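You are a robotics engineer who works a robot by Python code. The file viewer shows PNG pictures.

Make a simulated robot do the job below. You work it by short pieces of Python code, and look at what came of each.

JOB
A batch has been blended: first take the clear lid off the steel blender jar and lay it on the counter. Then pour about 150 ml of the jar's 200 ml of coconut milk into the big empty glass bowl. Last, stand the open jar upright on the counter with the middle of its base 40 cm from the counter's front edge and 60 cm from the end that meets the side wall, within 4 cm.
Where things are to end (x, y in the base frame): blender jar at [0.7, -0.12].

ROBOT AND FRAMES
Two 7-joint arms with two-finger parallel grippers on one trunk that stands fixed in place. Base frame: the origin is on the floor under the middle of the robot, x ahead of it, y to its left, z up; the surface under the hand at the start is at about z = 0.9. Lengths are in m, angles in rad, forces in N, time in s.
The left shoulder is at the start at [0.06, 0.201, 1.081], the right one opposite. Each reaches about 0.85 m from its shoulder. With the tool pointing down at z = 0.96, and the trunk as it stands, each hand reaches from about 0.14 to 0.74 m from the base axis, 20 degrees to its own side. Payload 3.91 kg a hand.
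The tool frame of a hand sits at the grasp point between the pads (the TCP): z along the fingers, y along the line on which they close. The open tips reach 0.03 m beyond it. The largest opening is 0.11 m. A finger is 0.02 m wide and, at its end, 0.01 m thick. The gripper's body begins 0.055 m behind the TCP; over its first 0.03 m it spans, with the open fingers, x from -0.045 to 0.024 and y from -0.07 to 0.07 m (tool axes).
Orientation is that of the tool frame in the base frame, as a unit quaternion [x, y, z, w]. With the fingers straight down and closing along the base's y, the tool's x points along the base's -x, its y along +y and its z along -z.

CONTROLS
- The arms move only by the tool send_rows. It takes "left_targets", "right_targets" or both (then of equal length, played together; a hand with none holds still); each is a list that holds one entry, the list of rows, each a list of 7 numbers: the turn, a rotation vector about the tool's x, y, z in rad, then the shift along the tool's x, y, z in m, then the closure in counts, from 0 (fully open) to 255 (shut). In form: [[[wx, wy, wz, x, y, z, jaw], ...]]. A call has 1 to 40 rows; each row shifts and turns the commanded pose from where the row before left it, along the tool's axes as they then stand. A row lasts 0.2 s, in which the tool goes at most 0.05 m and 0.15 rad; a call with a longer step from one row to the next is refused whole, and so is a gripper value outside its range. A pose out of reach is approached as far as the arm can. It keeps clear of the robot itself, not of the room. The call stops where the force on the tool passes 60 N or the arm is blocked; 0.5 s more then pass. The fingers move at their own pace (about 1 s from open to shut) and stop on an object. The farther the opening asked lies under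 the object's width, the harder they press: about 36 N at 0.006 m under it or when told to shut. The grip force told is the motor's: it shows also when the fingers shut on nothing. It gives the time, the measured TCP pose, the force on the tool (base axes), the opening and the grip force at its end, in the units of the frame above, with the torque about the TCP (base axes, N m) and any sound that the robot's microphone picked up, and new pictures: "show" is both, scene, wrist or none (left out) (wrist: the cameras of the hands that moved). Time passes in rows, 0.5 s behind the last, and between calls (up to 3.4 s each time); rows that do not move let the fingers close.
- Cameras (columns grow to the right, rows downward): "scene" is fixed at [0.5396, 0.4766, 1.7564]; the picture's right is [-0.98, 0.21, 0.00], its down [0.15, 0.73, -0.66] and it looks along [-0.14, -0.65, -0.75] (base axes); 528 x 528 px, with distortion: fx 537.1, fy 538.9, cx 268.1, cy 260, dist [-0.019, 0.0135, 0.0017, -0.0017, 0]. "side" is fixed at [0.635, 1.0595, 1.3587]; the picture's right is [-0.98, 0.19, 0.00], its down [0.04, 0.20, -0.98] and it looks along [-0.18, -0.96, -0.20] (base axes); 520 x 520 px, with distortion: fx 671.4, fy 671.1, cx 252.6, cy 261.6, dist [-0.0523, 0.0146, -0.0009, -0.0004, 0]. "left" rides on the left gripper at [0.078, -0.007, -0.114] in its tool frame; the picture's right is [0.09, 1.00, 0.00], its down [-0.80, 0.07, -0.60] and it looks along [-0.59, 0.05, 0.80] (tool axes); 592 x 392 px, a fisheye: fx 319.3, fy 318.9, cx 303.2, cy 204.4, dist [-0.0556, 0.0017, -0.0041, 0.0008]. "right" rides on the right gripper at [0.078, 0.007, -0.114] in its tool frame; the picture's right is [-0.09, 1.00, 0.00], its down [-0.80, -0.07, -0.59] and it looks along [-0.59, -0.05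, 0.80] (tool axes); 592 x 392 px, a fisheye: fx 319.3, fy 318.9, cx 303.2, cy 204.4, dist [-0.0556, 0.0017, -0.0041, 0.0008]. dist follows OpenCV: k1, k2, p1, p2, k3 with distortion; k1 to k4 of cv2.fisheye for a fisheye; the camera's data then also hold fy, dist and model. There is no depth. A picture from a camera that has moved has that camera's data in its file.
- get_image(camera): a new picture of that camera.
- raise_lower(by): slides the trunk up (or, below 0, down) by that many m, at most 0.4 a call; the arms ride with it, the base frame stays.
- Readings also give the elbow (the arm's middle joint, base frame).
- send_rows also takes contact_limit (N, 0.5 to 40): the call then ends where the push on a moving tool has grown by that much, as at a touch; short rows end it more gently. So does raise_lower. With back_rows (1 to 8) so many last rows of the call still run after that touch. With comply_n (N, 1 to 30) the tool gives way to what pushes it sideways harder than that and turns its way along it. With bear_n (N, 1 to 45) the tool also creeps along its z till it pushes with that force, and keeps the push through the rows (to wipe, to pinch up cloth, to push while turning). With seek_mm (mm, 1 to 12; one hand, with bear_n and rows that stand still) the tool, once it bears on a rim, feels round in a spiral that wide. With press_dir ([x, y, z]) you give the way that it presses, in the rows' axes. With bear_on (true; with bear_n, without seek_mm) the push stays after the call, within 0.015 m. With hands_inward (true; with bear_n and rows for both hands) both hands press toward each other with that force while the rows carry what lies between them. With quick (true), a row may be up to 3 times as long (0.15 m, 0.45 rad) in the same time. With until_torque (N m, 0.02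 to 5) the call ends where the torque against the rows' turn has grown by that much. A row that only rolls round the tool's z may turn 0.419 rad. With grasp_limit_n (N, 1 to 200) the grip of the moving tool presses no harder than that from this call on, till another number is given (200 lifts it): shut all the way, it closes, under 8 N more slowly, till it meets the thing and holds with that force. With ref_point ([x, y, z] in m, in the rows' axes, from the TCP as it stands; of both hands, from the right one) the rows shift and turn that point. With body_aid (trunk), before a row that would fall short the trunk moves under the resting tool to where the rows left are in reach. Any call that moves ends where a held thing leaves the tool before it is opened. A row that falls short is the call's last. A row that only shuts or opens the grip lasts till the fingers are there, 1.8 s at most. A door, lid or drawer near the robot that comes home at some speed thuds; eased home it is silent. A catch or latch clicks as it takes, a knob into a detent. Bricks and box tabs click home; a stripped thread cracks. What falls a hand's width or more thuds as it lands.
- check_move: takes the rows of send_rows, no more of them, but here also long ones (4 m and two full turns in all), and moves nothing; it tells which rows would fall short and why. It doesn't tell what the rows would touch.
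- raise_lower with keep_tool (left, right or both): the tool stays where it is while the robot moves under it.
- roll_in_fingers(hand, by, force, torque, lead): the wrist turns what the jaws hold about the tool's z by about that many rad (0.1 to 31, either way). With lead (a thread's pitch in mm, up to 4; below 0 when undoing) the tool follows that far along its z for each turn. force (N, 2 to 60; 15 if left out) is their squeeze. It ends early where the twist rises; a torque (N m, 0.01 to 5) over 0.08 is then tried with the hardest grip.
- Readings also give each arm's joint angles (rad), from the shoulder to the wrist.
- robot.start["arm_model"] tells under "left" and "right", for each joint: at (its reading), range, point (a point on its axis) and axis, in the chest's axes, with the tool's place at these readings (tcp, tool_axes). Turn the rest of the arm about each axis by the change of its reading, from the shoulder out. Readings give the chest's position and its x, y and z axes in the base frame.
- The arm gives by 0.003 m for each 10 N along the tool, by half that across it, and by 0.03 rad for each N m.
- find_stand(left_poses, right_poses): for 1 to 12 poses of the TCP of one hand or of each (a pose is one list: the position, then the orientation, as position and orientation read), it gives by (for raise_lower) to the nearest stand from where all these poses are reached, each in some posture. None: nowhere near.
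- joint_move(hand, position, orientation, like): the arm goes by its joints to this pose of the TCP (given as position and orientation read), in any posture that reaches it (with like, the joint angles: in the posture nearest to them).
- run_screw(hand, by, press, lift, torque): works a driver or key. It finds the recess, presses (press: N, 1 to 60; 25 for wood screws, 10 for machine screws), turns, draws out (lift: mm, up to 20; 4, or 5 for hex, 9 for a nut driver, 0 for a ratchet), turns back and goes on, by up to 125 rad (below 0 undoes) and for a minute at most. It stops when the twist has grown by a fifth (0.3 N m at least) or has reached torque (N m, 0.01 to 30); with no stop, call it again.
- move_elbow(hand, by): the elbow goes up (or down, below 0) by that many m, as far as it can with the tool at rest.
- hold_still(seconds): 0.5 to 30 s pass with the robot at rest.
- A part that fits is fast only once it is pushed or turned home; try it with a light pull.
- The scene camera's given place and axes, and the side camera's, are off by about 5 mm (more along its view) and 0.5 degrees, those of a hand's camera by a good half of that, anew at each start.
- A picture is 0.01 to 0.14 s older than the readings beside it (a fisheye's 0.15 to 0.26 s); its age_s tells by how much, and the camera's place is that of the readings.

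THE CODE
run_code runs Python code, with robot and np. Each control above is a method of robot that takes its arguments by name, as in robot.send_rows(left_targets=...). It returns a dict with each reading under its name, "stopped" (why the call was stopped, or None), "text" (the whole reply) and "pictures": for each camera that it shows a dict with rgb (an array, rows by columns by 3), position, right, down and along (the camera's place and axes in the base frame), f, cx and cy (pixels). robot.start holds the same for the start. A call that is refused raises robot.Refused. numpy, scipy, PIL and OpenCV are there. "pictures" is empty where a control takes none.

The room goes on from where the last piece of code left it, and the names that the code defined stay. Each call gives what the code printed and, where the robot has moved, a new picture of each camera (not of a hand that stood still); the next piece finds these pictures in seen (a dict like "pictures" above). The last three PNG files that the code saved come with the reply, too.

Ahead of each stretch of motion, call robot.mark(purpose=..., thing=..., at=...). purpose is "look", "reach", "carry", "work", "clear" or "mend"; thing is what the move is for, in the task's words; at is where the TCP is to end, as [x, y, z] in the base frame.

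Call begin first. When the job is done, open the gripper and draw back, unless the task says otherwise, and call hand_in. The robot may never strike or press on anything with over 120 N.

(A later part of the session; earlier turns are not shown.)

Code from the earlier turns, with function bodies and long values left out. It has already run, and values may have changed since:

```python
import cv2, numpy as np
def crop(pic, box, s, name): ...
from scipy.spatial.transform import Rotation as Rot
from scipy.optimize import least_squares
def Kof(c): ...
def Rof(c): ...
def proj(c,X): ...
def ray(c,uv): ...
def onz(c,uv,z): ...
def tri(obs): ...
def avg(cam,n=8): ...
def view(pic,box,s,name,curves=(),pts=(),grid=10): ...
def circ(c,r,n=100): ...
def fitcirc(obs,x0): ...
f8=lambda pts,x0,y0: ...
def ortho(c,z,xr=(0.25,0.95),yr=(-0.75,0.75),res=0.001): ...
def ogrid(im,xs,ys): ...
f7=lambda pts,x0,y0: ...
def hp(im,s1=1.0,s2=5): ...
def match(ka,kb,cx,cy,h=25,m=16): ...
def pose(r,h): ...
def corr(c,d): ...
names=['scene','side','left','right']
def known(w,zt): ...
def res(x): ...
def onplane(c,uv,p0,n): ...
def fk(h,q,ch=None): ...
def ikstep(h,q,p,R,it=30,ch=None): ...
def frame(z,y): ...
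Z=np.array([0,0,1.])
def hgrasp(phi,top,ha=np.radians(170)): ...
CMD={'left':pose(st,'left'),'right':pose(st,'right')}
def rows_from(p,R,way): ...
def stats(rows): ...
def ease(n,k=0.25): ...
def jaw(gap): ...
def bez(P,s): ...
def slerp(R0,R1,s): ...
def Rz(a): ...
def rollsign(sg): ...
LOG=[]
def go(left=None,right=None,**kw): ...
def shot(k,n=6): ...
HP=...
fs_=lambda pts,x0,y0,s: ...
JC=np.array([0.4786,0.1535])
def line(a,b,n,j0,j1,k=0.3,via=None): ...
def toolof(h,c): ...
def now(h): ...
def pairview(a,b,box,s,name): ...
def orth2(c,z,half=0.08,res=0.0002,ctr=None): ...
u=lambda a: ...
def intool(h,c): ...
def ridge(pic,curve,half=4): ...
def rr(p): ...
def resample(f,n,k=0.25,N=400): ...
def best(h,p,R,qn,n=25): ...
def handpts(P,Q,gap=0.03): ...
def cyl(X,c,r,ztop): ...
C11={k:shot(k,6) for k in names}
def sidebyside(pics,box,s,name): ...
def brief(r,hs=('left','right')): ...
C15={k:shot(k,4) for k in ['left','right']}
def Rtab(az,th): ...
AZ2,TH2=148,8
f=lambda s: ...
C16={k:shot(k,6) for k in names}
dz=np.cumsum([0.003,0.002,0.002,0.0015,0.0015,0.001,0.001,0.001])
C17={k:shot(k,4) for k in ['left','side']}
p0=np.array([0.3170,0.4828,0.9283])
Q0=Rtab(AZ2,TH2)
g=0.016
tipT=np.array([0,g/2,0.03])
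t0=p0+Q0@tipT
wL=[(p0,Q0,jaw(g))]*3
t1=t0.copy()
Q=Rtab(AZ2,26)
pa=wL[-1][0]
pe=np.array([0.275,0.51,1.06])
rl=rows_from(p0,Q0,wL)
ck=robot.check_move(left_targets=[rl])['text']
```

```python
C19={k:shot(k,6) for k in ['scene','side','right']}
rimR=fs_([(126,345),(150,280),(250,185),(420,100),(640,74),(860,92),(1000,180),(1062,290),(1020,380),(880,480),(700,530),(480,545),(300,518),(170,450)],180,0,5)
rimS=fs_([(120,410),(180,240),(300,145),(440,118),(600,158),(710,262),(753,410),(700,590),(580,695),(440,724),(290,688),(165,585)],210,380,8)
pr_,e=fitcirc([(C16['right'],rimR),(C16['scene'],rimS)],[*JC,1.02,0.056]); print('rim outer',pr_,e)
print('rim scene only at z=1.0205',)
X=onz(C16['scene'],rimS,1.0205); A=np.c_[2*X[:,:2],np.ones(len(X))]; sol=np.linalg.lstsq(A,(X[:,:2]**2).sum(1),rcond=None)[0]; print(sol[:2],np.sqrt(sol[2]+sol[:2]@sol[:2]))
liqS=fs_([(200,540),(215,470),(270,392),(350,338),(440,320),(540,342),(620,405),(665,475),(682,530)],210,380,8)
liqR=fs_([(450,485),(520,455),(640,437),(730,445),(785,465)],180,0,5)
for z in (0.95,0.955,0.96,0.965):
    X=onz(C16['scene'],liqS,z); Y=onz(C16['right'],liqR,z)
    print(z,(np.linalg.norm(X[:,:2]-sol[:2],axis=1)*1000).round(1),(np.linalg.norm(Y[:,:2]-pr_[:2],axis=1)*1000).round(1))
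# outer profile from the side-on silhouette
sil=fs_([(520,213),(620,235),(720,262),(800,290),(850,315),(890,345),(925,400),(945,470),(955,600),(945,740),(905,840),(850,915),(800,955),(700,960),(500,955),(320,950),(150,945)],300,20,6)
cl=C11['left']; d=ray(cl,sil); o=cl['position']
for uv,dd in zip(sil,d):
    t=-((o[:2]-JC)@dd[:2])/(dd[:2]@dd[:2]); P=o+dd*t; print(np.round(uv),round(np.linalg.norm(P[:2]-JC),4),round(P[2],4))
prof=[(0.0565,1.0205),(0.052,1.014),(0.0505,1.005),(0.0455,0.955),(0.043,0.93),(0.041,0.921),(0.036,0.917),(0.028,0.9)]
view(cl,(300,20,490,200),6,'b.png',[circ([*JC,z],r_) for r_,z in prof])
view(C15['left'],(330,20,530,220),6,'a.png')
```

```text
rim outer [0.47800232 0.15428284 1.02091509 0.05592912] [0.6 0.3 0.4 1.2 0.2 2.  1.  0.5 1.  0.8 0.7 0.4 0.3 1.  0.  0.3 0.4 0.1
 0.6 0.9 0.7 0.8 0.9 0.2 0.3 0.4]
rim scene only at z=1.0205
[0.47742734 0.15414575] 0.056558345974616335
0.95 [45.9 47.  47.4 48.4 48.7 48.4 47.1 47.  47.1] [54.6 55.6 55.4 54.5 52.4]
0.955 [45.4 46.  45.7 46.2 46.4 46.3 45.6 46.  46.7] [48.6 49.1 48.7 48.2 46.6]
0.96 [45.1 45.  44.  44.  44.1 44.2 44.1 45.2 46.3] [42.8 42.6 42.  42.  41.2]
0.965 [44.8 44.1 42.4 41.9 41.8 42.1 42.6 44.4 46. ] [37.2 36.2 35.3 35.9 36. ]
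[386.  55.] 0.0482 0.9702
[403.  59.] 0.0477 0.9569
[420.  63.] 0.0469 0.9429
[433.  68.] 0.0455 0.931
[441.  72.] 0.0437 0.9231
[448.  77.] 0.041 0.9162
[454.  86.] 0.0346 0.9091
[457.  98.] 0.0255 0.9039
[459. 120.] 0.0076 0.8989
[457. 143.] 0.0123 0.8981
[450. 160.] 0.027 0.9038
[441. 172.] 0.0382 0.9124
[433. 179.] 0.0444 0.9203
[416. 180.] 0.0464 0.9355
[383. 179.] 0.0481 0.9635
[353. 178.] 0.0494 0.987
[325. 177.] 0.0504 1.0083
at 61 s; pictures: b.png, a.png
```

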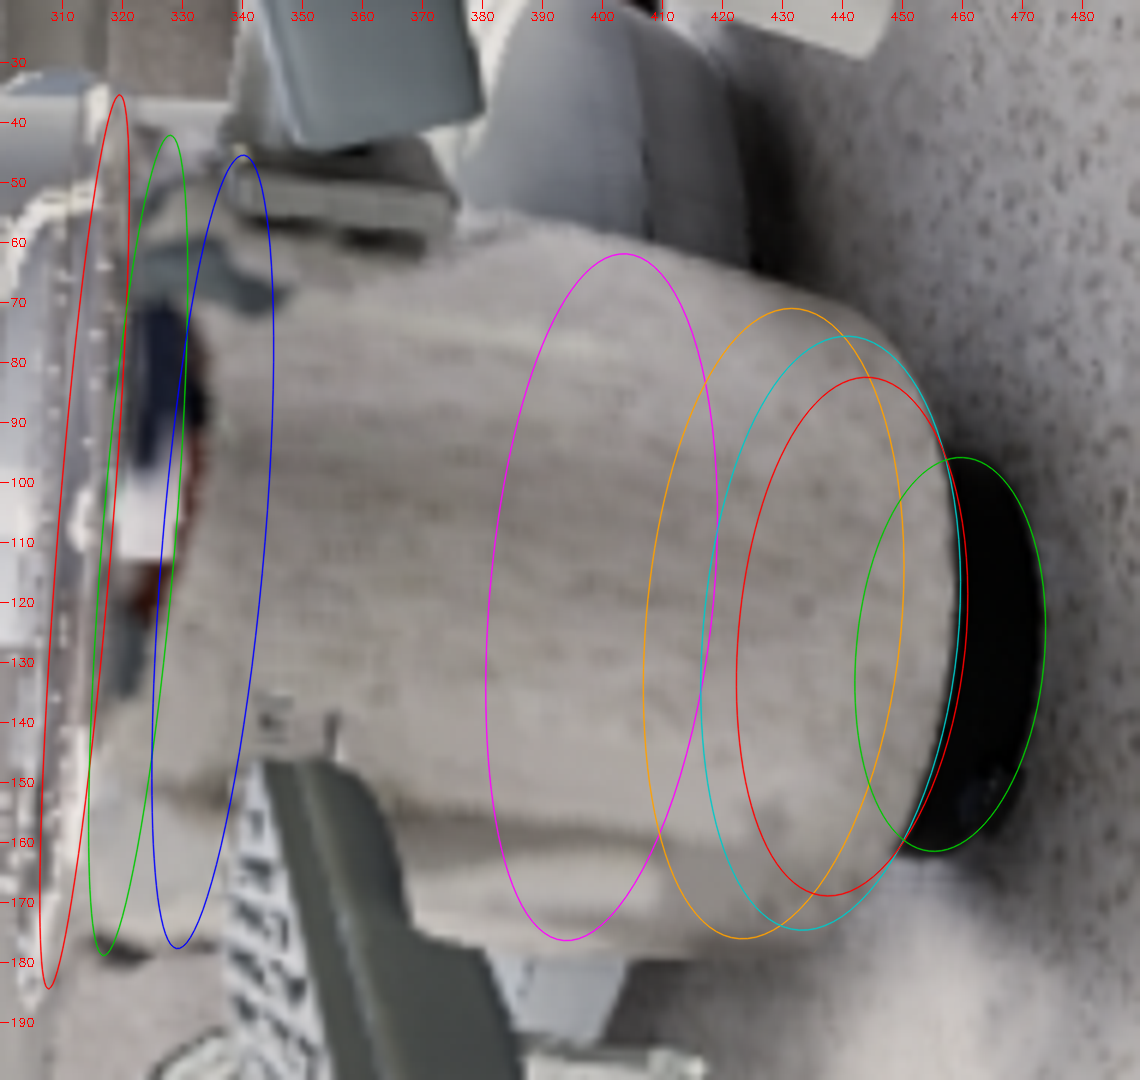

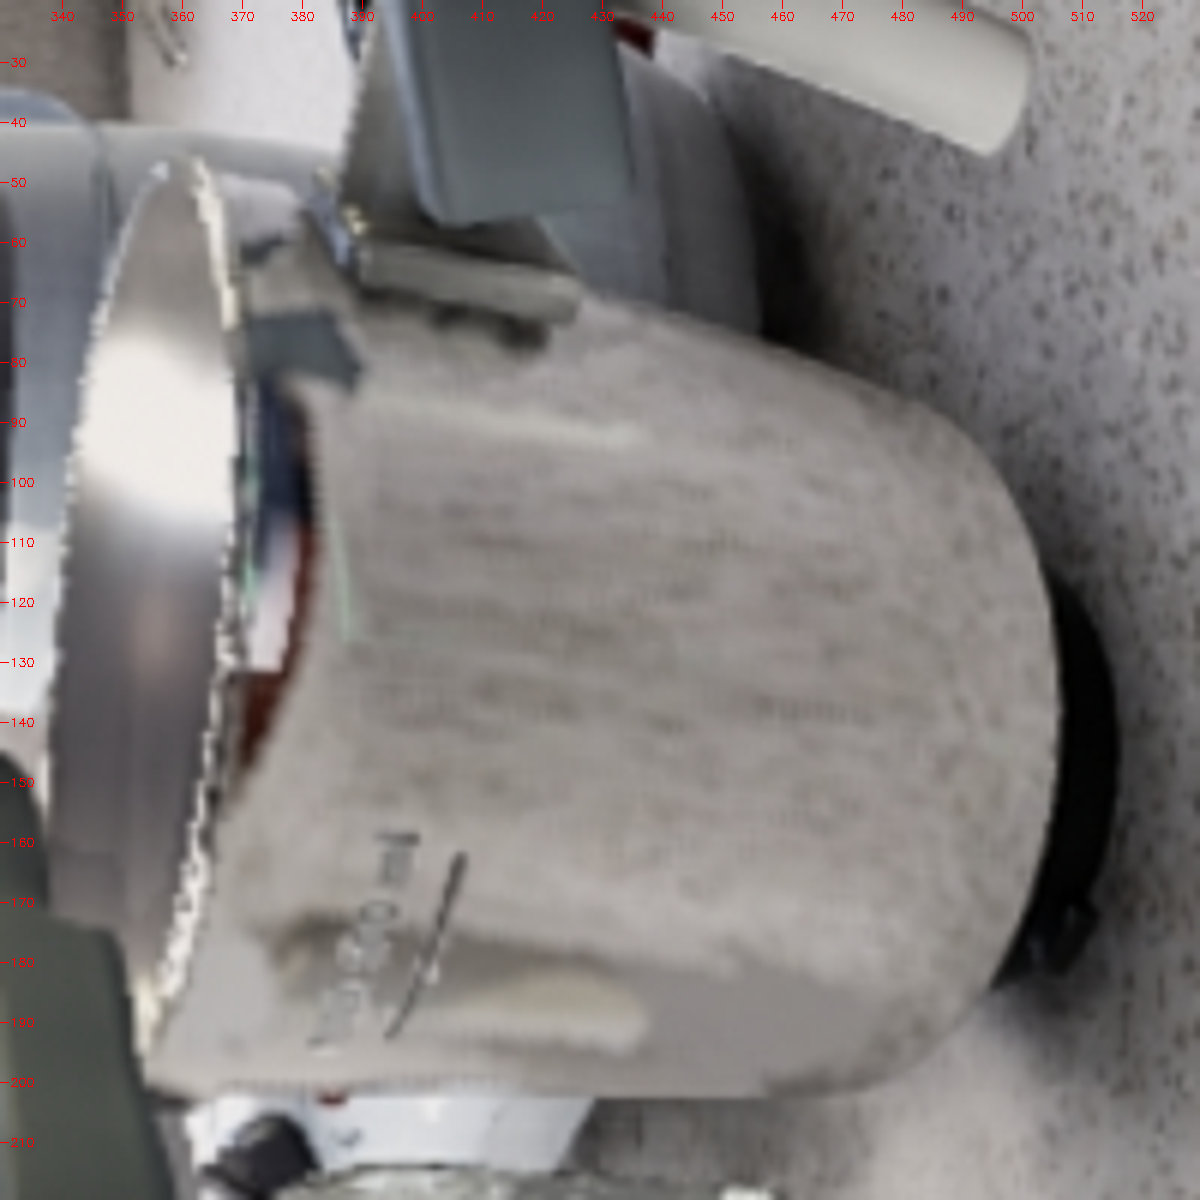

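```python
JC=np.array([0.4778,0.1542]); J3=np.r_[JC,0]
IN=np.array([(0.923,0.036),(0.926,0.042),(0.931,0.0445),(0.94,0.0457),(0.965,0.0472),(0.987,0.0485),(1.006,0.0497),(1.014,0.051),(1.021,0.0545)])
zs=np.arange(0.92305,1.021,0.0001); rs=np.interp(zs,*IN.T)
print('vol to 0.956',(np.pi*rs[zs<0.956]**2).sum()*0.0001*1e6)
def vol(tau,h):  # liquid below z*cos - f*sin = h
    t=np.radians(tau); f0=np.clip((zs*np.cos(t)-h)/np.sin(t),-rs,rs)
    return (rs**2*np.arccos(f0/rs)-f0*np.sqrt(rs**2-f0**2)).sum()*0.0001*1e6
def keep(tau,mode,head=0):
    t=np.radians(tau); hh=zs*np.cos(t)-rs*np.sin(t)
    return vol(tau,(hh.max() if mode=='crest' else hh[-1])+head)
for tau in (45,50,52,54,56,58,62,66,68,70,72,74,76,78): print(tau,[round(keep(tau,m,h)) for m,h in (('rim',0),('crest',0),('crest',0.002))])
# jar frame: origin under the foot, x forward (away from the handle)
CMD['right']=(np.array([0.4020,0.1043,1.0042]),CMD['right'][1])
PSI0=34.0
def Rjar(psi,tau): return Rz(np.radians(psi))@Rot.from_rotvec([0,np.radians(tau),0]).as_matrix()
O0=np.r_[JC,0.9]; RJ0=Rjar(PSI0,0)
tJ=RJ0.T@(CMD['right'][0]-O0); QJ=RJ0.T@CMD['right'][1]; print(tJ,QJ.round(3))
LIP=np.array([0.056,0,0.121])
def tcp_from(pt,local,psi,tau):
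    R=Rjar(psi,tau); O=pt-R@local; return O+R@tJ,R@QJ,O,R
a_=np.arange(36)*np.pi/18
OUT=np.vstack([np.c_[r_*np.cos(a_),r_*np.sin(a_),np.full(36,z)] for r_,z in [(0.03,0),(0.03,0.017),(0.042,0.022),(0.046,0.032),(0.047,0.045),(0.048,0.06),(0.049,0.075),(0.05,0.09),(0.051,0.106),(0.057,0.121)]]+[[[-0.092,0,0.037]]])
BC=np.array([0.5145,-0.298]); BP=np.array([(0.05,0.9),(0.065,0.915),(0.085,0.945),(0.1,0.98),(0.1045,1.005)]); BP=np.vstack([np.linspace(a,b,10) for a,b in zip(BP[:-1],BP[1:])])
def dbowl(X):
    rz=np.c_[np.linalg.norm(X[:,:2]-BC,axis=1),X[:,2]]; return np.linalg.norm(rz[:,None]-BP[None],axis=2).min()-0.003
PSI=-50; LXY=np.r_[BC,0]+u(PSI)*0.008
for tau in (30,40,45,50,55,60,65,70,75):
    for z in np.arange(1.2,0.99,-0.002):
        _,_,O,R=tcp_from(LXY+Z*z,LIP,PSI,tau)
        if dbowl(O+OUT@R.T)<0.016: break
    print(tau,round(z,3))
```

```text
vol to 0.956 208.46755166552276
45 [292, 292, 312]
50 [231, 231, 251]
52 [208, 208, 227]
54 [186, 186, 204]
56 [165, 165, 183]
58 [145, 145, 162]
62 [109, 109, 125]
66 [78, 80, 94]
68 [64, 68, 81]
70 [51, 56, 68]
72 [39, 45, 57]
74 [29, 35, 46]
76 [19, 26, 36]
78 [12, 18, 27]
[-0.09074477  0.00101785  0.1042    ] [[ 0.358 -0.     0.934]
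 [-0.    -1.    -0.   ]
 [ 0.934  0.    -0.358]]
30 1.104
40 1.094
45 1.088
50 1.08
55 1.072
60 1.06
65 1.048
70 1.038
75 1.03
at 61 s; pictures: none, as the robot has not moved
```

```python
def lipz(tau): return np.interp(tau,[40,46,50,55,60,65,70,75],[1.098,1.091,1.084,1.075,1.064,1.053,1.043,1.036])
def pourpose(tau): return tcp_from(LXY+Z*lipz(tau),LIP,PSI,tau)
def smooth(x): x=np.clip(x,0,1); return x*x*(3-2*x)
Z3=np.zeros(3)
O1=O0+np.array([-0.008,-0.002,0.03]); PS1=31
w1=[tcp_from(bez([O0,O0+Z*0.015,O1],s),Z3,PSI0+(PS1-PSI0)*s,0) for s in ease(7,0.4)]
TA0=46; Oe=pourpose(TA0)[2]
ctrl=[O1,[0.43,0.14,0.975],[0.425,0.02,1.0],[0.425,-0.10,1.045],Oe]
f=lambda s:bez(ctrl,s); w2=[]
n=30
for e_,s in zip(ease(n,0.3),resample(f,n,0.3)):
    w2.append(tcp_from(f(s),Z3,PS1+(PSI-PS1)*min(1,e_/0.95),TA0*smooth((e_-0.4)/0.68)/smooth(0.6/0.68)))
w3=[pourpose(t) for t in np.arange(48,75,2.0)]
TGT=np.array([0.7,-0.12,0.9]); PSF=-14
def back_path(n=26):
    out=[]; ctrl=[Oe,Oe+np.array([0.05,0.05,0.01]),[0.60,-0.13,1.05],[0.70,-0.12,1.04],TGT+Z*0.06,TGT+Z*0.012]; f=lambda s:bez(ctrl,s)
    for e_,s in zip(ease(n,0.3),resample(f,n,0.3)):
        out.append(tcp_from(f(s),Z3,PSI+(PSF-PSI)*smooth(e_/0.8),TA0*(1-smooth(e_/0.7))))
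    return out
w5=back_path()
def report(w):
    for P,Q,O,R in w:
        X=O+OUT@R.T; Hh=handpts(P,Q,0.015)
        dense=P+np.array([[a,b,c] for a in(-.045,0,.024) for b in np.linspace(-.06,.06,7) for c in(-.055,-.085,-.12)]+[[0.045*np.cos(t),0.045*np.sin(t),c] for t in a_[::3] for c in(-.15,-.2,-.24)])@Q.T
        Hh=np.vstack([Hh,dense])
        tw=lambda X:min(cyl(X,[0.578,0.086],0.058,1.10),cyl(X,[0.645,0.04],0.025,1.06),cyl(X,[0.575,0.07],0.07,0.975))
        print(O.round(3),'tilt %4.1f'%np.degrees(np.arccos(R[2,2])),'jar: tower %.3f bowl %.3f | hand: tower %.3f bowl %.3f'%(tw(X),dbowl(X),tw(Hh),dbowl(Hh)),'wrist',(P-0.205*Q[:,2]).round(2))
report(w1[::3]); print(); report(w2[1::2]); print(); report(w3[::3]); print(); report(w5[1::2]+[tcp_from(TGT,Z3,PSF,0)])
W=lambda w:[(P,Q,255) for P,Q,_,_ in w]
print(stats(rows_from(*CMD['right'],W(w1+w2))),stats(rows_from(*w2[-1][:2],W(w5))))
allw=w1[2::2]+w2[1::2]+w3[1::3]+[w3[-1],w2[-1]]+w5[1::2]+[tcp_from(TGT,Z3,PSF,0)]
print(len(allw),robot.check_move(right_targets=[rows_from(*CMD['right'],W(allw))])['text'])
q=np.array(LOG[-1]['right_joint angles'])
for i,(P,Q,_,_) in enumerate(allw):
    q,e=ikstep('right',q,P,Q)
    if i%3==0: print(i,q.round(2))
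```

```text
[0.478 0.154 0.902] tilt  0.0 jar: tower 0.006 bowl 0.290 | hand: tower 0.076 bowl 0.222 wrist [ 0.24 -0.    1.08]
[0.475 0.153 0.918] tilt  0.0 jar: tower 0.009 bowl 0.291 | hand: tower 0.085 bowl 0.227 wrist [0.24 0.   1.1 ]
[0.47  0.152 0.93 ] tilt  0.0 jar: tower 0.012 bowl 0.292 | hand: tower 0.093 bowl 0.233 wrist [0.23 0.01 1.11]

code49:28: RuntimeWarning: invalid value encountered in arccos
  print(O.round(3),'tilt %4.1f'%np.degrees(np.arccos(R[2,2])),'jar: tower %.3f bowl %.3f | hand: tower %.3f bowl %.3f'%(tw(X),dbowl(X),tw(Hh),dbowl(Hh)),'wrist',(P-0.205*Q[:,2]).round(2))
[0.464 0.15  0.936] tilt  nan jar: tower 0.015 bowl 0.291 | hand: tower 0.099 bowl 0.240 wrist [0.22 0.01 1.11]
[0.456 0.142 0.946] tilt  0.0 jar: tower 0.019 bowl 0.286 | hand: tower 0.110 bowl 0.246 wrist [0.2  0.02 1.12]
[0.448 0.126 0.959] tilt  0.0 jar: tower 0.021 bowl 0.274 | hand: tower 0.121 bowl 0.252 wrist [0.18 0.03 1.14]
[0.44  0.101 0.972] tilt  0.0 jar: tower 0.024 bowl 0.252 | hand: tower 0.133 bowl 0.256 wrist [0.17 0.03 1.15]
[0.435 0.07  0.985] tilt  0.0 jar: tower 0.030 bowl 0.223 | hand: tower 0.146 bowl 0.260 wrist [0.15 0.03 1.16]
[0.431 0.037 0.996] tilt  0.0 jar: tower 0.043 bowl 0.193 | hand: tower 0.150 bowl 0.254 wrist [0.15 0.04 1.17]
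[0.429 0.003 1.007] tilt  0.9 jar: tower 0.060 bowl 0.163 | hand: tower 0.152 bowl 0.237 wrist [0.15 0.04 1.19]
[ 0.429 -0.031  1.017] tilt  5.6 jar: tower 0.076 bowl 0.132 | hand: tower 0.153 bowl 0.219 wrist [0.17 0.04 1.22]
[ 0.429 -0.065  1.025] tilt 13.1 jar: tower 0.098 bowl 0.100 | hand: tower 0.157 bowl 0.199 wrist [0.21 0.03 1.26]
[ 0.43  -0.1    1.033] tilt 22.2 jar: tower 0.129 bowl 0.069 | hand: tower 0.170 bowl 0.179 wrist [0.26 0.   1.3 ]
[ 0.432 -0.134  1.04 ] tilt 31.3 jar: tower 0.161 bowl 0.043 | hand: tower 0.173 bowl 0.161 wrist [ 0.32 -0.04  1.34]
[ 0.434 -0.162  1.044] tilt 38.2 jar: tower 0.186 bowl 0.028 | hand: tower 0.183 bowl 0.151 wrist [ 0.35 -0.08  1.36]
[ 0.436 -0.184  1.046] tilt 42.5 jar: tower 0.204 bowl 0.021 | hand: tower 0.197 bowl 0.147 wrist [ 0.38 -0.12  1.37]
[ 0.438 -0.199  1.047] tilt 44.9 jar: tower 0.217 bowl 0.018 | hand: tower 0.209 bowl 0.146 wrist [ 0.39 -0.14  1.37]
[ 0.439 -0.208  1.047] tilt 46.0 jar: tower 0.224 bowl 0.019 | hand: tower 0.217 bowl 0.145 wrist [ 0.4  -0.15  1.37]

[ 0.438 -0.207  1.048] tilt 48.0 jar: tower 0.224 bowl 0.018 | hand: tower 0.219 bowl 0.146 wrist [ 0.4  -0.16  1.38]
[ 0.436 -0.204  1.051] tilt 54.0 jar: tower 0.223 bowl 0.019 | hand: tower 0.228 bowl 0.146 wrist [ 0.42 -0.19  1.38]
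[ 0.434 -0.202  1.052] tilt 60.0 jar: tower 0.223 bowl 0.019 | hand: tower 0.236 bowl 0.144 wrist [ 0.44 -0.21  1.39]
[ 0.434 -0.202  1.053] tilt 66.0 jar: tower 0.223 bowl 0.019 | hand: tower 0.244 bowl 0.142 wrist [ 0.47 -0.24  1.38]
[ 0.435 -0.203  1.056] tilt 72.0 jar: tower 0.224 bowl 0.020 | hand: tower 0.253 bowl 0.142 wrist [ 0.49 -0.26  1.38]

[ 0.446 -0.201  1.048] tilt 45.8 jar: tower 0.216 bowl 0.020 | hand: tower 0.210 bowl 0.147 wrist [ 0.4  -0.15  1.37]
[ 0.46  -0.191  1.05 ] tilt 44.5 jar: tower 0.203 bowl 0.021 | hand: tower 0.196 bowl 0.148 wrist [ 0.41 -0.13  1.37]
[ 0.482 -0.178  1.051] tilt 40.7 jar: tower 0.185 bowl 0.024 | hand: tower 0.175 bowl 0.150 wrist [ 0.42 -0.11  1.37]
[ 0.513 -0.164  1.051] tilt 33.3 jar: tower 0.164 bowl 0.028 | hand: tower 0.148 bowl 0.151 wrist [ 0.41 -0.07  1.35]
[ 0.548 -0.152  1.048] tilt 23.5 jar: tower 0.143 bowl 0.036 | hand: tower 0.119 bowl 0.150 wrist [ 0.4  -0.04  1.32]
[ 0.583 -0.142  1.043] tilt 13.6 jar: tower 0.124 bowl 0.048 | hand: tower 0.092 bowl 0.144 wrist [ 0.38 -0.03  1.28]
[ 0.618 -0.134  1.033] tilt  5.3 jar: tower 0.106 bowl 0.063 | hand: tower 0.070 bowl 0.134 wrist [ 0.37 -0.03  1.24]
[ 0.651 -0.127  1.018] tilt  0.5 jar: tower 0.096 bowl 0.077 | hand: tower 0.056 bowl 0.106 wrist [ 0.38 -0.04  1.2 ]
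[ 0.678 -0.123  0.994] tilt  0.0 jar: tower 0.093 bowl 0.089 | hand: tower 0.049 bowl 0.080 wrist [ 0.41 -0.05  1.17]
[ 0.694 -0.121  0.964] tilt  0.0 jar: tower 0.090 bowl 0.098 | hand: tower 0.044 bowl 0.058 wrist [ 0.42 -0.05  1.14]
[ 0.699 -0.12   0.939] tilt  0.0 jar: tower 0.087 bowl 0.100 | hand: tower 0.042 bowl 0.045 wrist [ 0.43 -0.05  1.12]
[ 0.7   -0.12   0.922] tilt  0.0 jar: tower 0.087 bowl 0.100 | hand: tower 0.032 bowl 0.043 wrist [ 0.43 -0.05  1.1 ]
[ 0.7   -0.12   0.912] tilt  0.0 jar: tower 0.087 bowl 0.097 | hand: tower 0.023 bowl 0.044 wrist [ 0.43 -0.05  1.09]
[ 0.7  -0.12  0.9 ] tilt  0.0 jar: tower 0.087 bowl 0.094 | hand: tower 0.015 bowl 0.046 wrist [ 0.43 -0.05  1.08]
(37, np.float64(0.106), np.float64(0.0249)) (26, np.float64(0.107), np.float64(0.0181))
39 every row is in reach
0 [-1.23  0.81 -0.45  2.29 -2.84  0.82 -0.02]
3 [-1.5   0.8  -0.65  2.3  -2.71  0.69  0.05]
6 [-1.98  0.89 -1.    2.31 -2.11  0.4  -0.18]
9 [-2.15  0.86 -1.15  2.25 -1.05  0.57 -1.07]
12 [-1.85  0.51 -1.2   1.96 -0.68  0.98 -1.63]
15 [-1.42  0.39 -1.19  1.67 -0.41  1.22 -1.94]
18 [-1.23  0.37 -1.15  1.57 -0.3   1.27 -2.1 ]
21 [-0.81  0.46 -1.01  1.33  0.03  1.49 -2.41]
24 [-1.32  0.37 -1.19  1.63 -0.37  1.23 -2.04]
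27 [-1.26  0.51 -1.12  1.54 -0.33  1.18 -2.05]
30 [-1.44  0.76 -1.21  1.76 -0.63  0.61 -1.81]
33 [-1.34  1.29 -1.45  1.87 -0.72 -0.15 -1.47]
36 [-1.24  1.56 -1.45  1.83 -0.54 -0.27 -1.4 ]
at 61 s; pictures: scene, side
```

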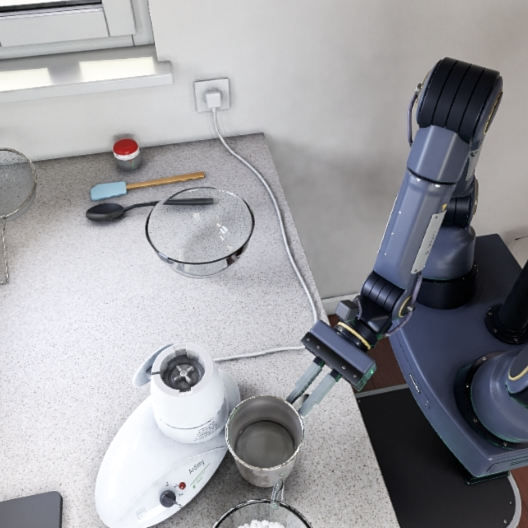

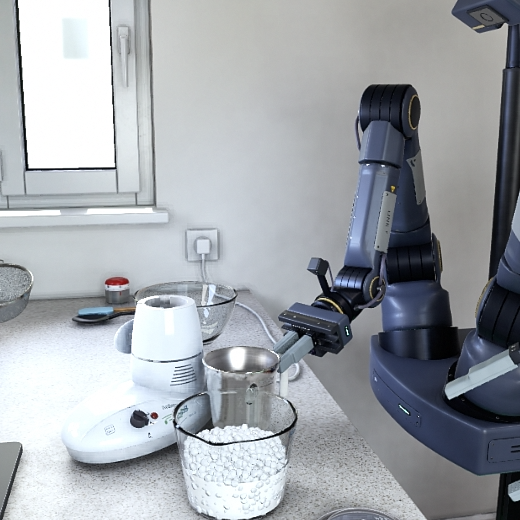

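```python
robot.mark(purpose='carry',thing='blender jar',at=[float(v) for v in w1[-1][0]])
ww=W(w1); r=go(right=ww+[ww[-1]]*3)
C20={k:shot(k,4) for k in ['right','side']}
pairview(C19['right'],C20['right'],(180,0,420,170),4,'a.png')
```

```text
t 63.7 stopped None chest [0.001, 0.0019, 1.0792]
left [0.2751 0.5119 1.0597] err mm [ 0.1  1.9 -0.3] deg [-0.07 -0.3  -0.19] F [0.2, 0.5, -0.5] T [0.01, -0.01, 0.02] gap 0.1095 grip 0.0 q [0.742, 0.209, -0.724, 1.754, 0.939, 1.501, -0.817]
right [0.3908 0.1059 1.0319] err mm [-0.7 -0.4 -2.3] deg [-0.01  0.46 -0.25] F [-0.1, 0.4, -5.4] T [-0.14, 0.29, 0.01] gap 0.0139 grip 36.3 q [-1.215, 0.716, -0.368, 2.297, -2.676, 0.782, -0.18]
[] [('left_mean force', [-0.26, -0.19, 0.01]), ('right_mean force', [-0.09, -0.14, -5.77])]
at 64 s; pictures: scene, right, side, a.png
```

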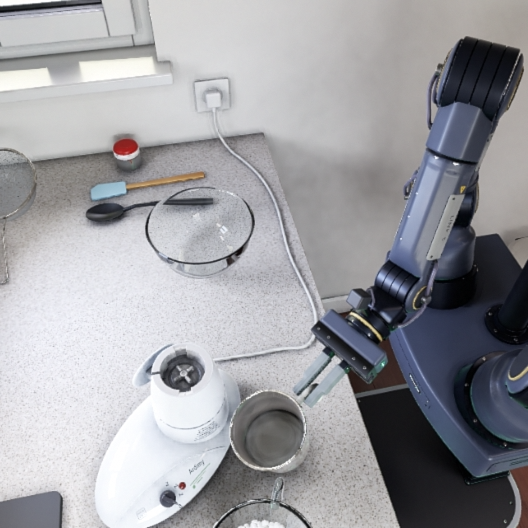

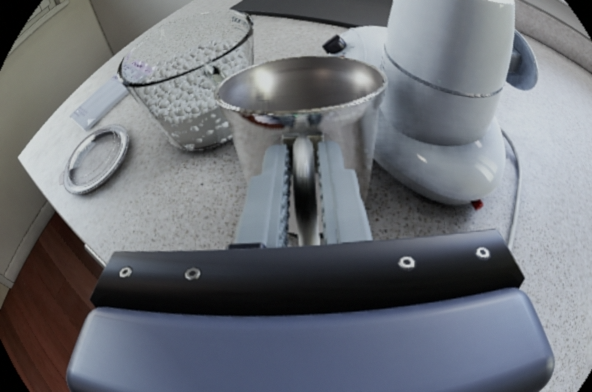

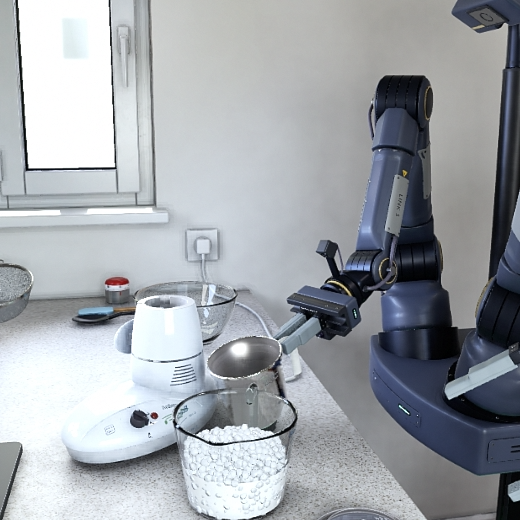

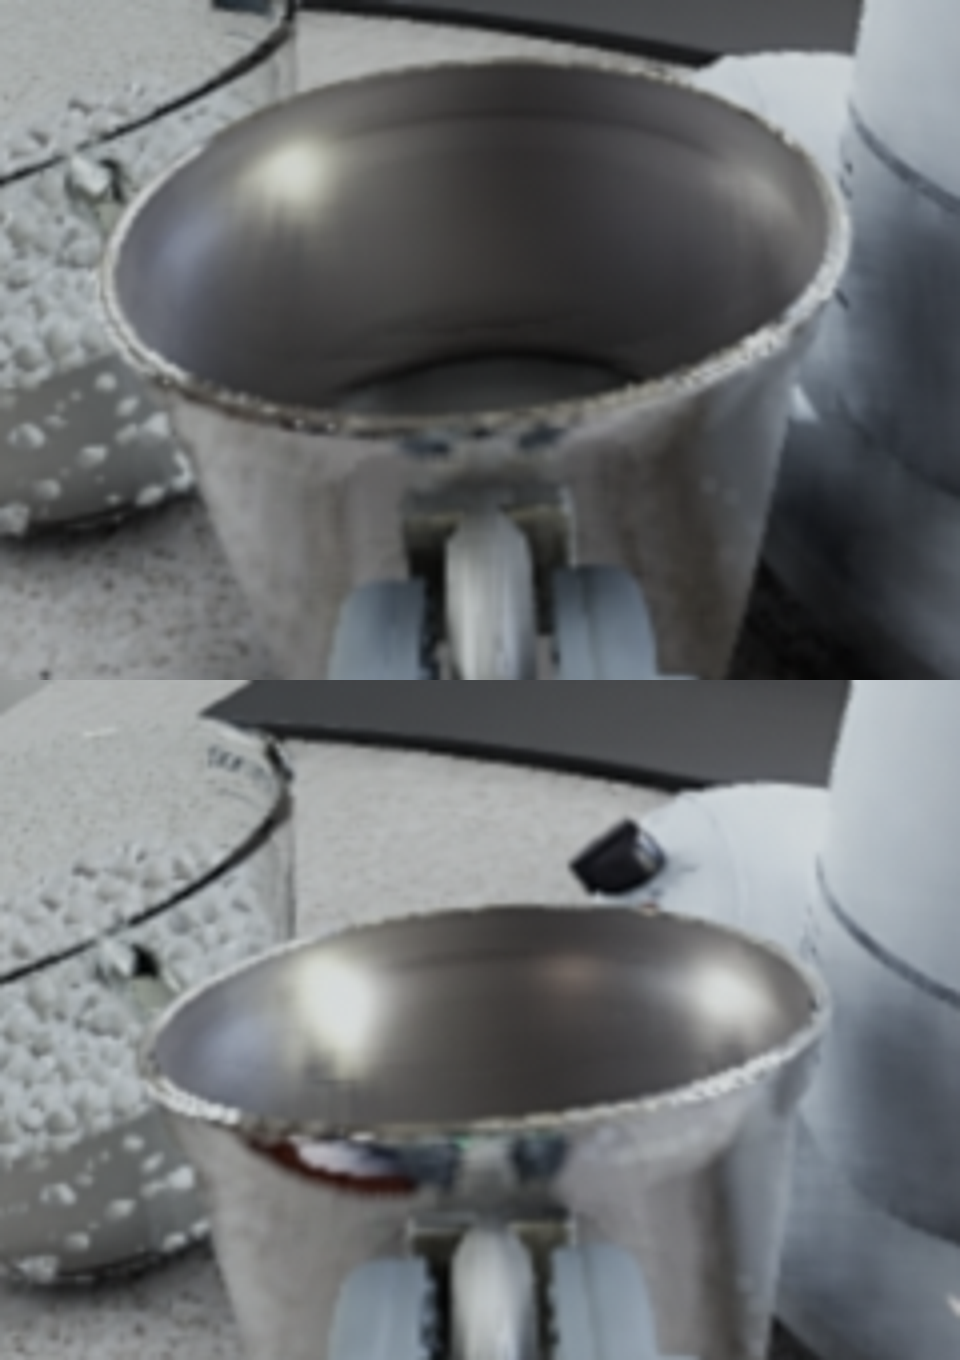

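```python
def rim_fit(c,pts,x0=None,r=0.0560):
    cT=intool('right',c)
    def mk(p):
        Rj=QJ.T@Rot.from_rotvec([p[3],p[4],0]).as_matrix()   # jar axes in tool frame
        return p[:3],Rj
    def rs_(p):
        c_,Rj=mk(p); q=proj(cT,c_+circ([0,0,0],r,1500)@Rj.T)
        out=[]
        for uv in pts:
            k=np.argmin(np.linalg.norm(q-uv,axis=1)); t=q[(k+1)%1499]-q[k-1]; t/=np.linalg.norm(t); d=uv-q[k]; out.append(t[0]*d[1]-t[1]*d[0])
        return np.r_[out,p[3]/0.02]
    c0=QJ.T@(np.array([0,0,0.121])-tJ)
    s=least_squares(rs_,np.r_[c0,0,0] if x0 is None else x0,x_scale=[.001]*3+[.01]*2,diff_step=None)
    return s.x,mk(s.x),s.fun
x19,(c19,R19),e=rim_fit(C16['right'],rimR); print('before',x19.round(4),np.degrees(x19[3:]).round(1),e.round(1))
view(C20['right'],(205,45,395,150),6,'a.png')
C20['scene']=shot('scene',4)
view(C20['scene'],(210,360,350,500),7,'b.png')
view(shot('side',6),(190,300,340,440),7,'c.png')
```

```text
before [ 0.0483  0.0003  0.0829 -0.0034 -0.0219] [-0.2 -1.3] [ 0.4  0.1 -0.7  0.4 -1.   1.5 -0.8  0.4 -0.6  0.5  0.2 -0.1 -0.3 -0.2
 -0.2]
at 64 s; pictures: a.png, b.png, c.png
```

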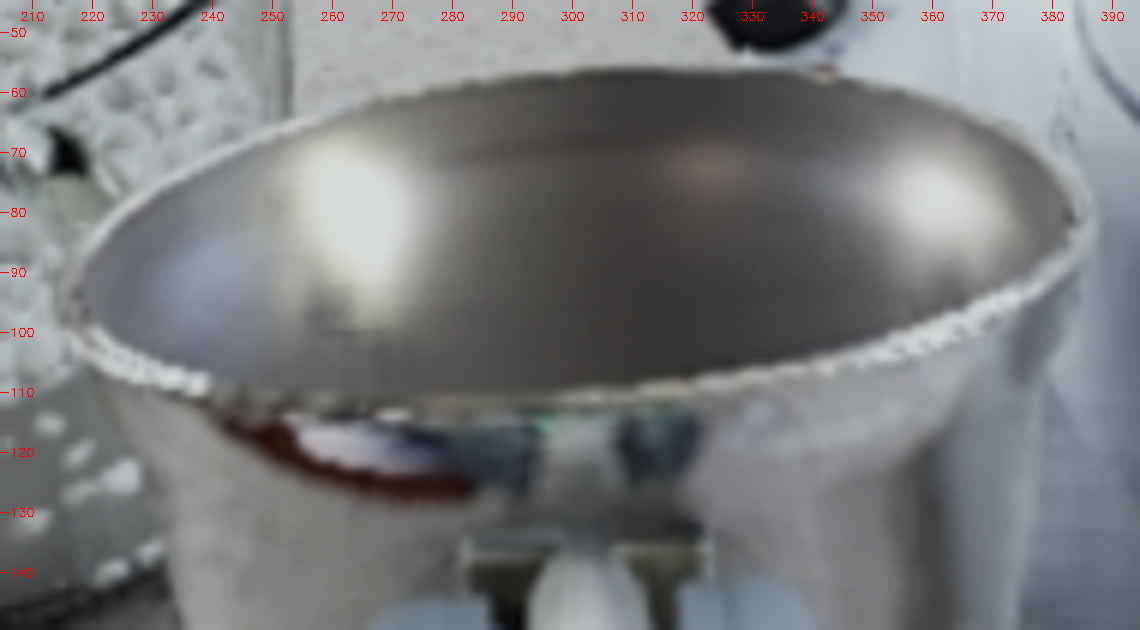

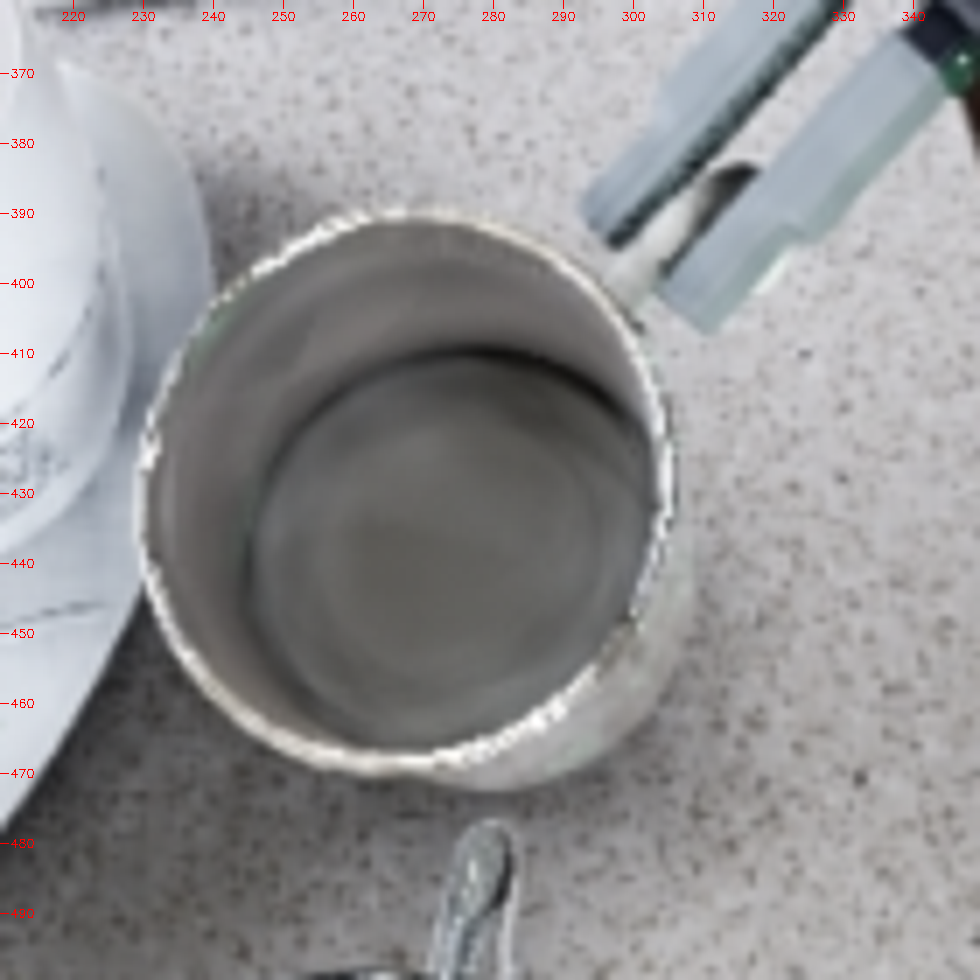

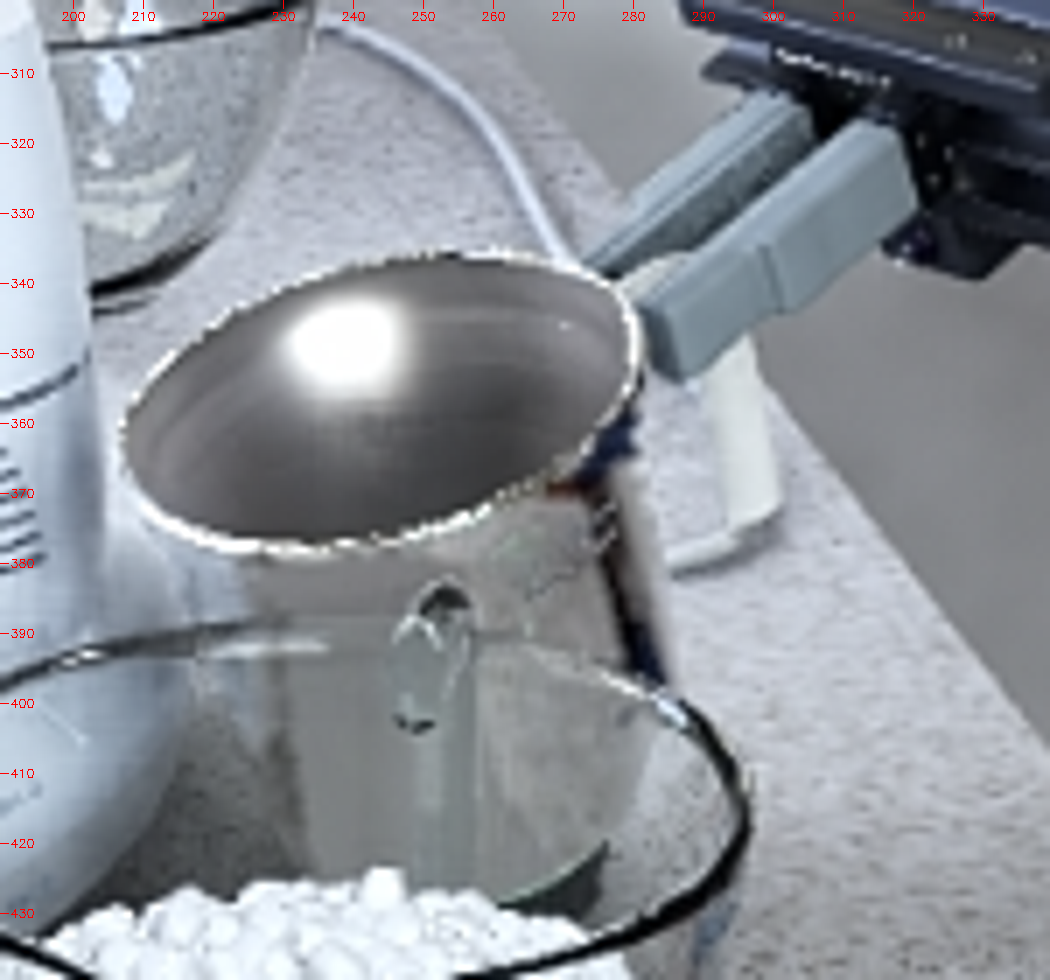

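```python
rim20=fs_([(58,305),(85,245),(180,172),(300,118),(450,82),(640,66),(800,68),(950,100),(1040,150),(1093,215),(1050,290),(900,360),(700,403),(480,420),(300,412),(130,378)],205,45,6)
x20,(c20,R20),e=rim_fit(C20['right'],rim20); print('now',x20.round(4),np.degrees(x20[3:]).round(1),e.round(1))
p_,Q_=now('right'); Rj=Q_@R20; cw=p_+Q_@c20; O=cw-Rj@[0,0,0.121]
print('rim centre',cw.round(4),'tilt',np.degrees(np.arccos(Rj[2,2])).round(1),'lowest',(O+OUT@Rj.T)[:,2].min().round(4))
# pivot in the tool frame
Rd=R20@R19.T; A=(np.eye(3)-Rd)[np.ix_([0,2],[0,2])]; b=(c20-Rd@c19)[[0,2]]; piv=np.linalg.solve(A,b); print('pivot tool x,z',piv.round(4))
rim=cw+circ([0,0,0],0.056)@Rj.T; foot=O+circ([0,0,0],0.028)@Rj.T; hd=O+np.c_[-HP[:,0],np.zeros(len(HP)),HP[:,1]-0.9]@Rj.T
view(C20['scene'],(210,360,350,500),7,'b.png',[rim,foot,hd])
view(shot('side',6),(190,300,340,470),6,'c.png',[rim,foot,hd])
```

```text
now [2.680e-02 2.000e-04 9.530e-02 1.400e-03 2.637e-01] [ 0.1 15.1] [ 0.4 -0.4 -0.4  0.3  0.1 -0.3  0.5  0.4 -0.8  0.1  0.1  0.1  0.1 -0.1
 -0.6  0.2  0.1]
rim centre [0.4752 0.1555 1.0245] tilt 15.6 lowest 0.8999
pivot tool x,z [-0.0053  0.0142]
at 64 s; pictures: b.png, c.png
```

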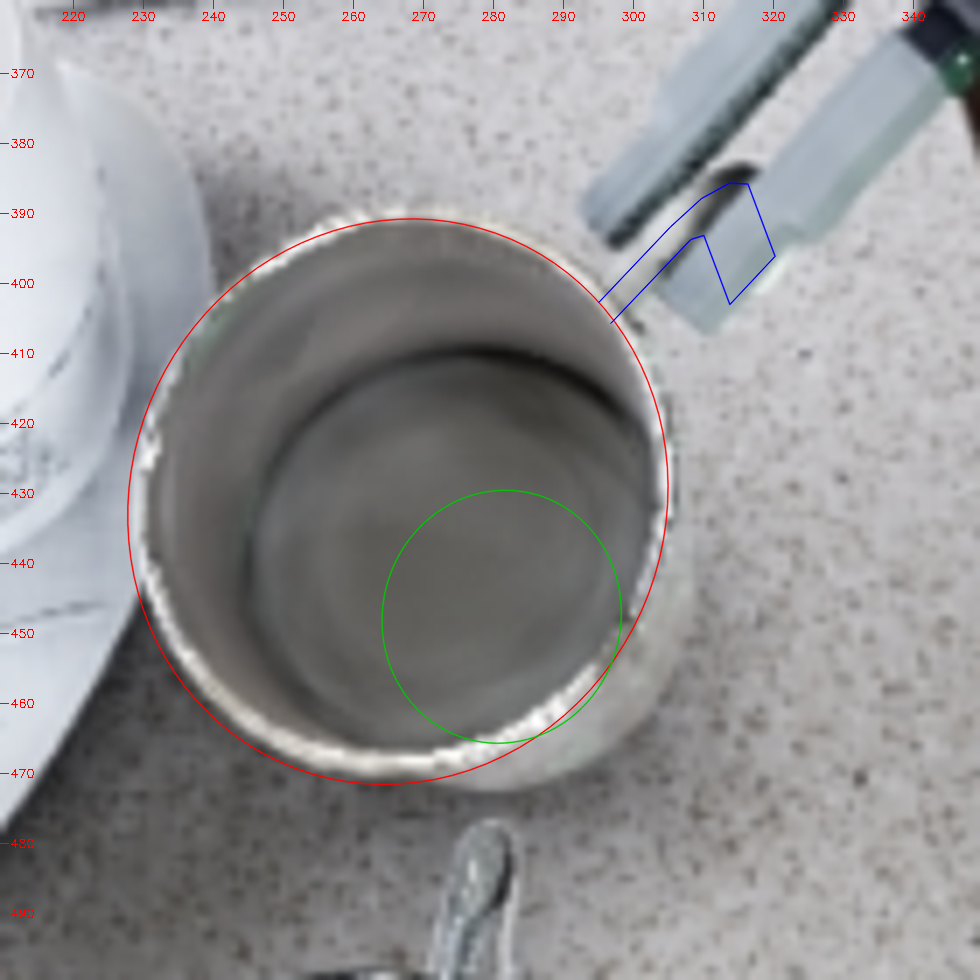

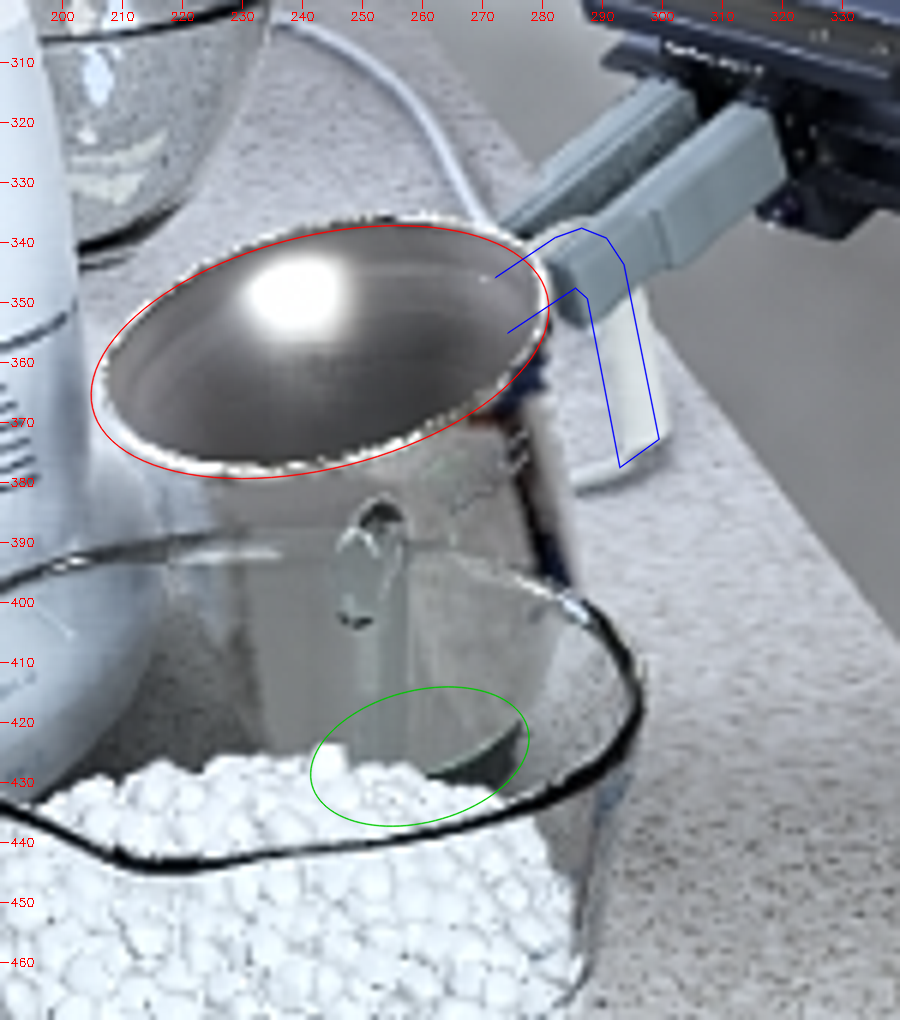

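```python
Fs=[];Ts=[]
for i in range(4):
    r=robot.hold_still(seconds=0.5); Fs.append(r['right_mean force']); Ts.append(r['right_ft_torque']); print(r['time'],r['right_mean force'],r['right_force'],r['right_ft_torque'],r['left_mean force'],r['left_ft_torque'])
print(np.mean(Fs,0),np.mean(Ts,0))
C21=shot('right',3)
pairview(C20['right'],C21,(200,40,400,160),5,'a.png')
```

```text
64.2 [0.67, 0.09, -5.03] [0.4, 0.0, -4.7] [-0.11, 0.18, -0.03] [0.31, -0.15, -0.22] [-0.02, -0.03, -0.02]
64.7 [0.22, 0.39, -4.21] [0.4, 0.4, -4.1] [-0.1, 0.15, 0.0] [-0.02, 0.09, 0.07] [-0.01, -0.02, -0.02]
65.2 [0.58, 0.31, -3.98] [-0.1, -0.1, -4.2] [-0.07, 0.17, -0.01] [-0.18, -0.02, 0.26] [-0.02, 0.03, 0.0]
65.8 [0.43, 0.68, -3.85] [0.6, 0.5, -3.9] [-0.09, 0.18, 0.02] [0.66, 0.17, 0.2] [0.01, 0.02, 0.0]
[ 0.475   0.3675 -4.2675] [-0.0925  0.17   -0.005 ]
at 66 s; pictures: scene, side, a.png
```

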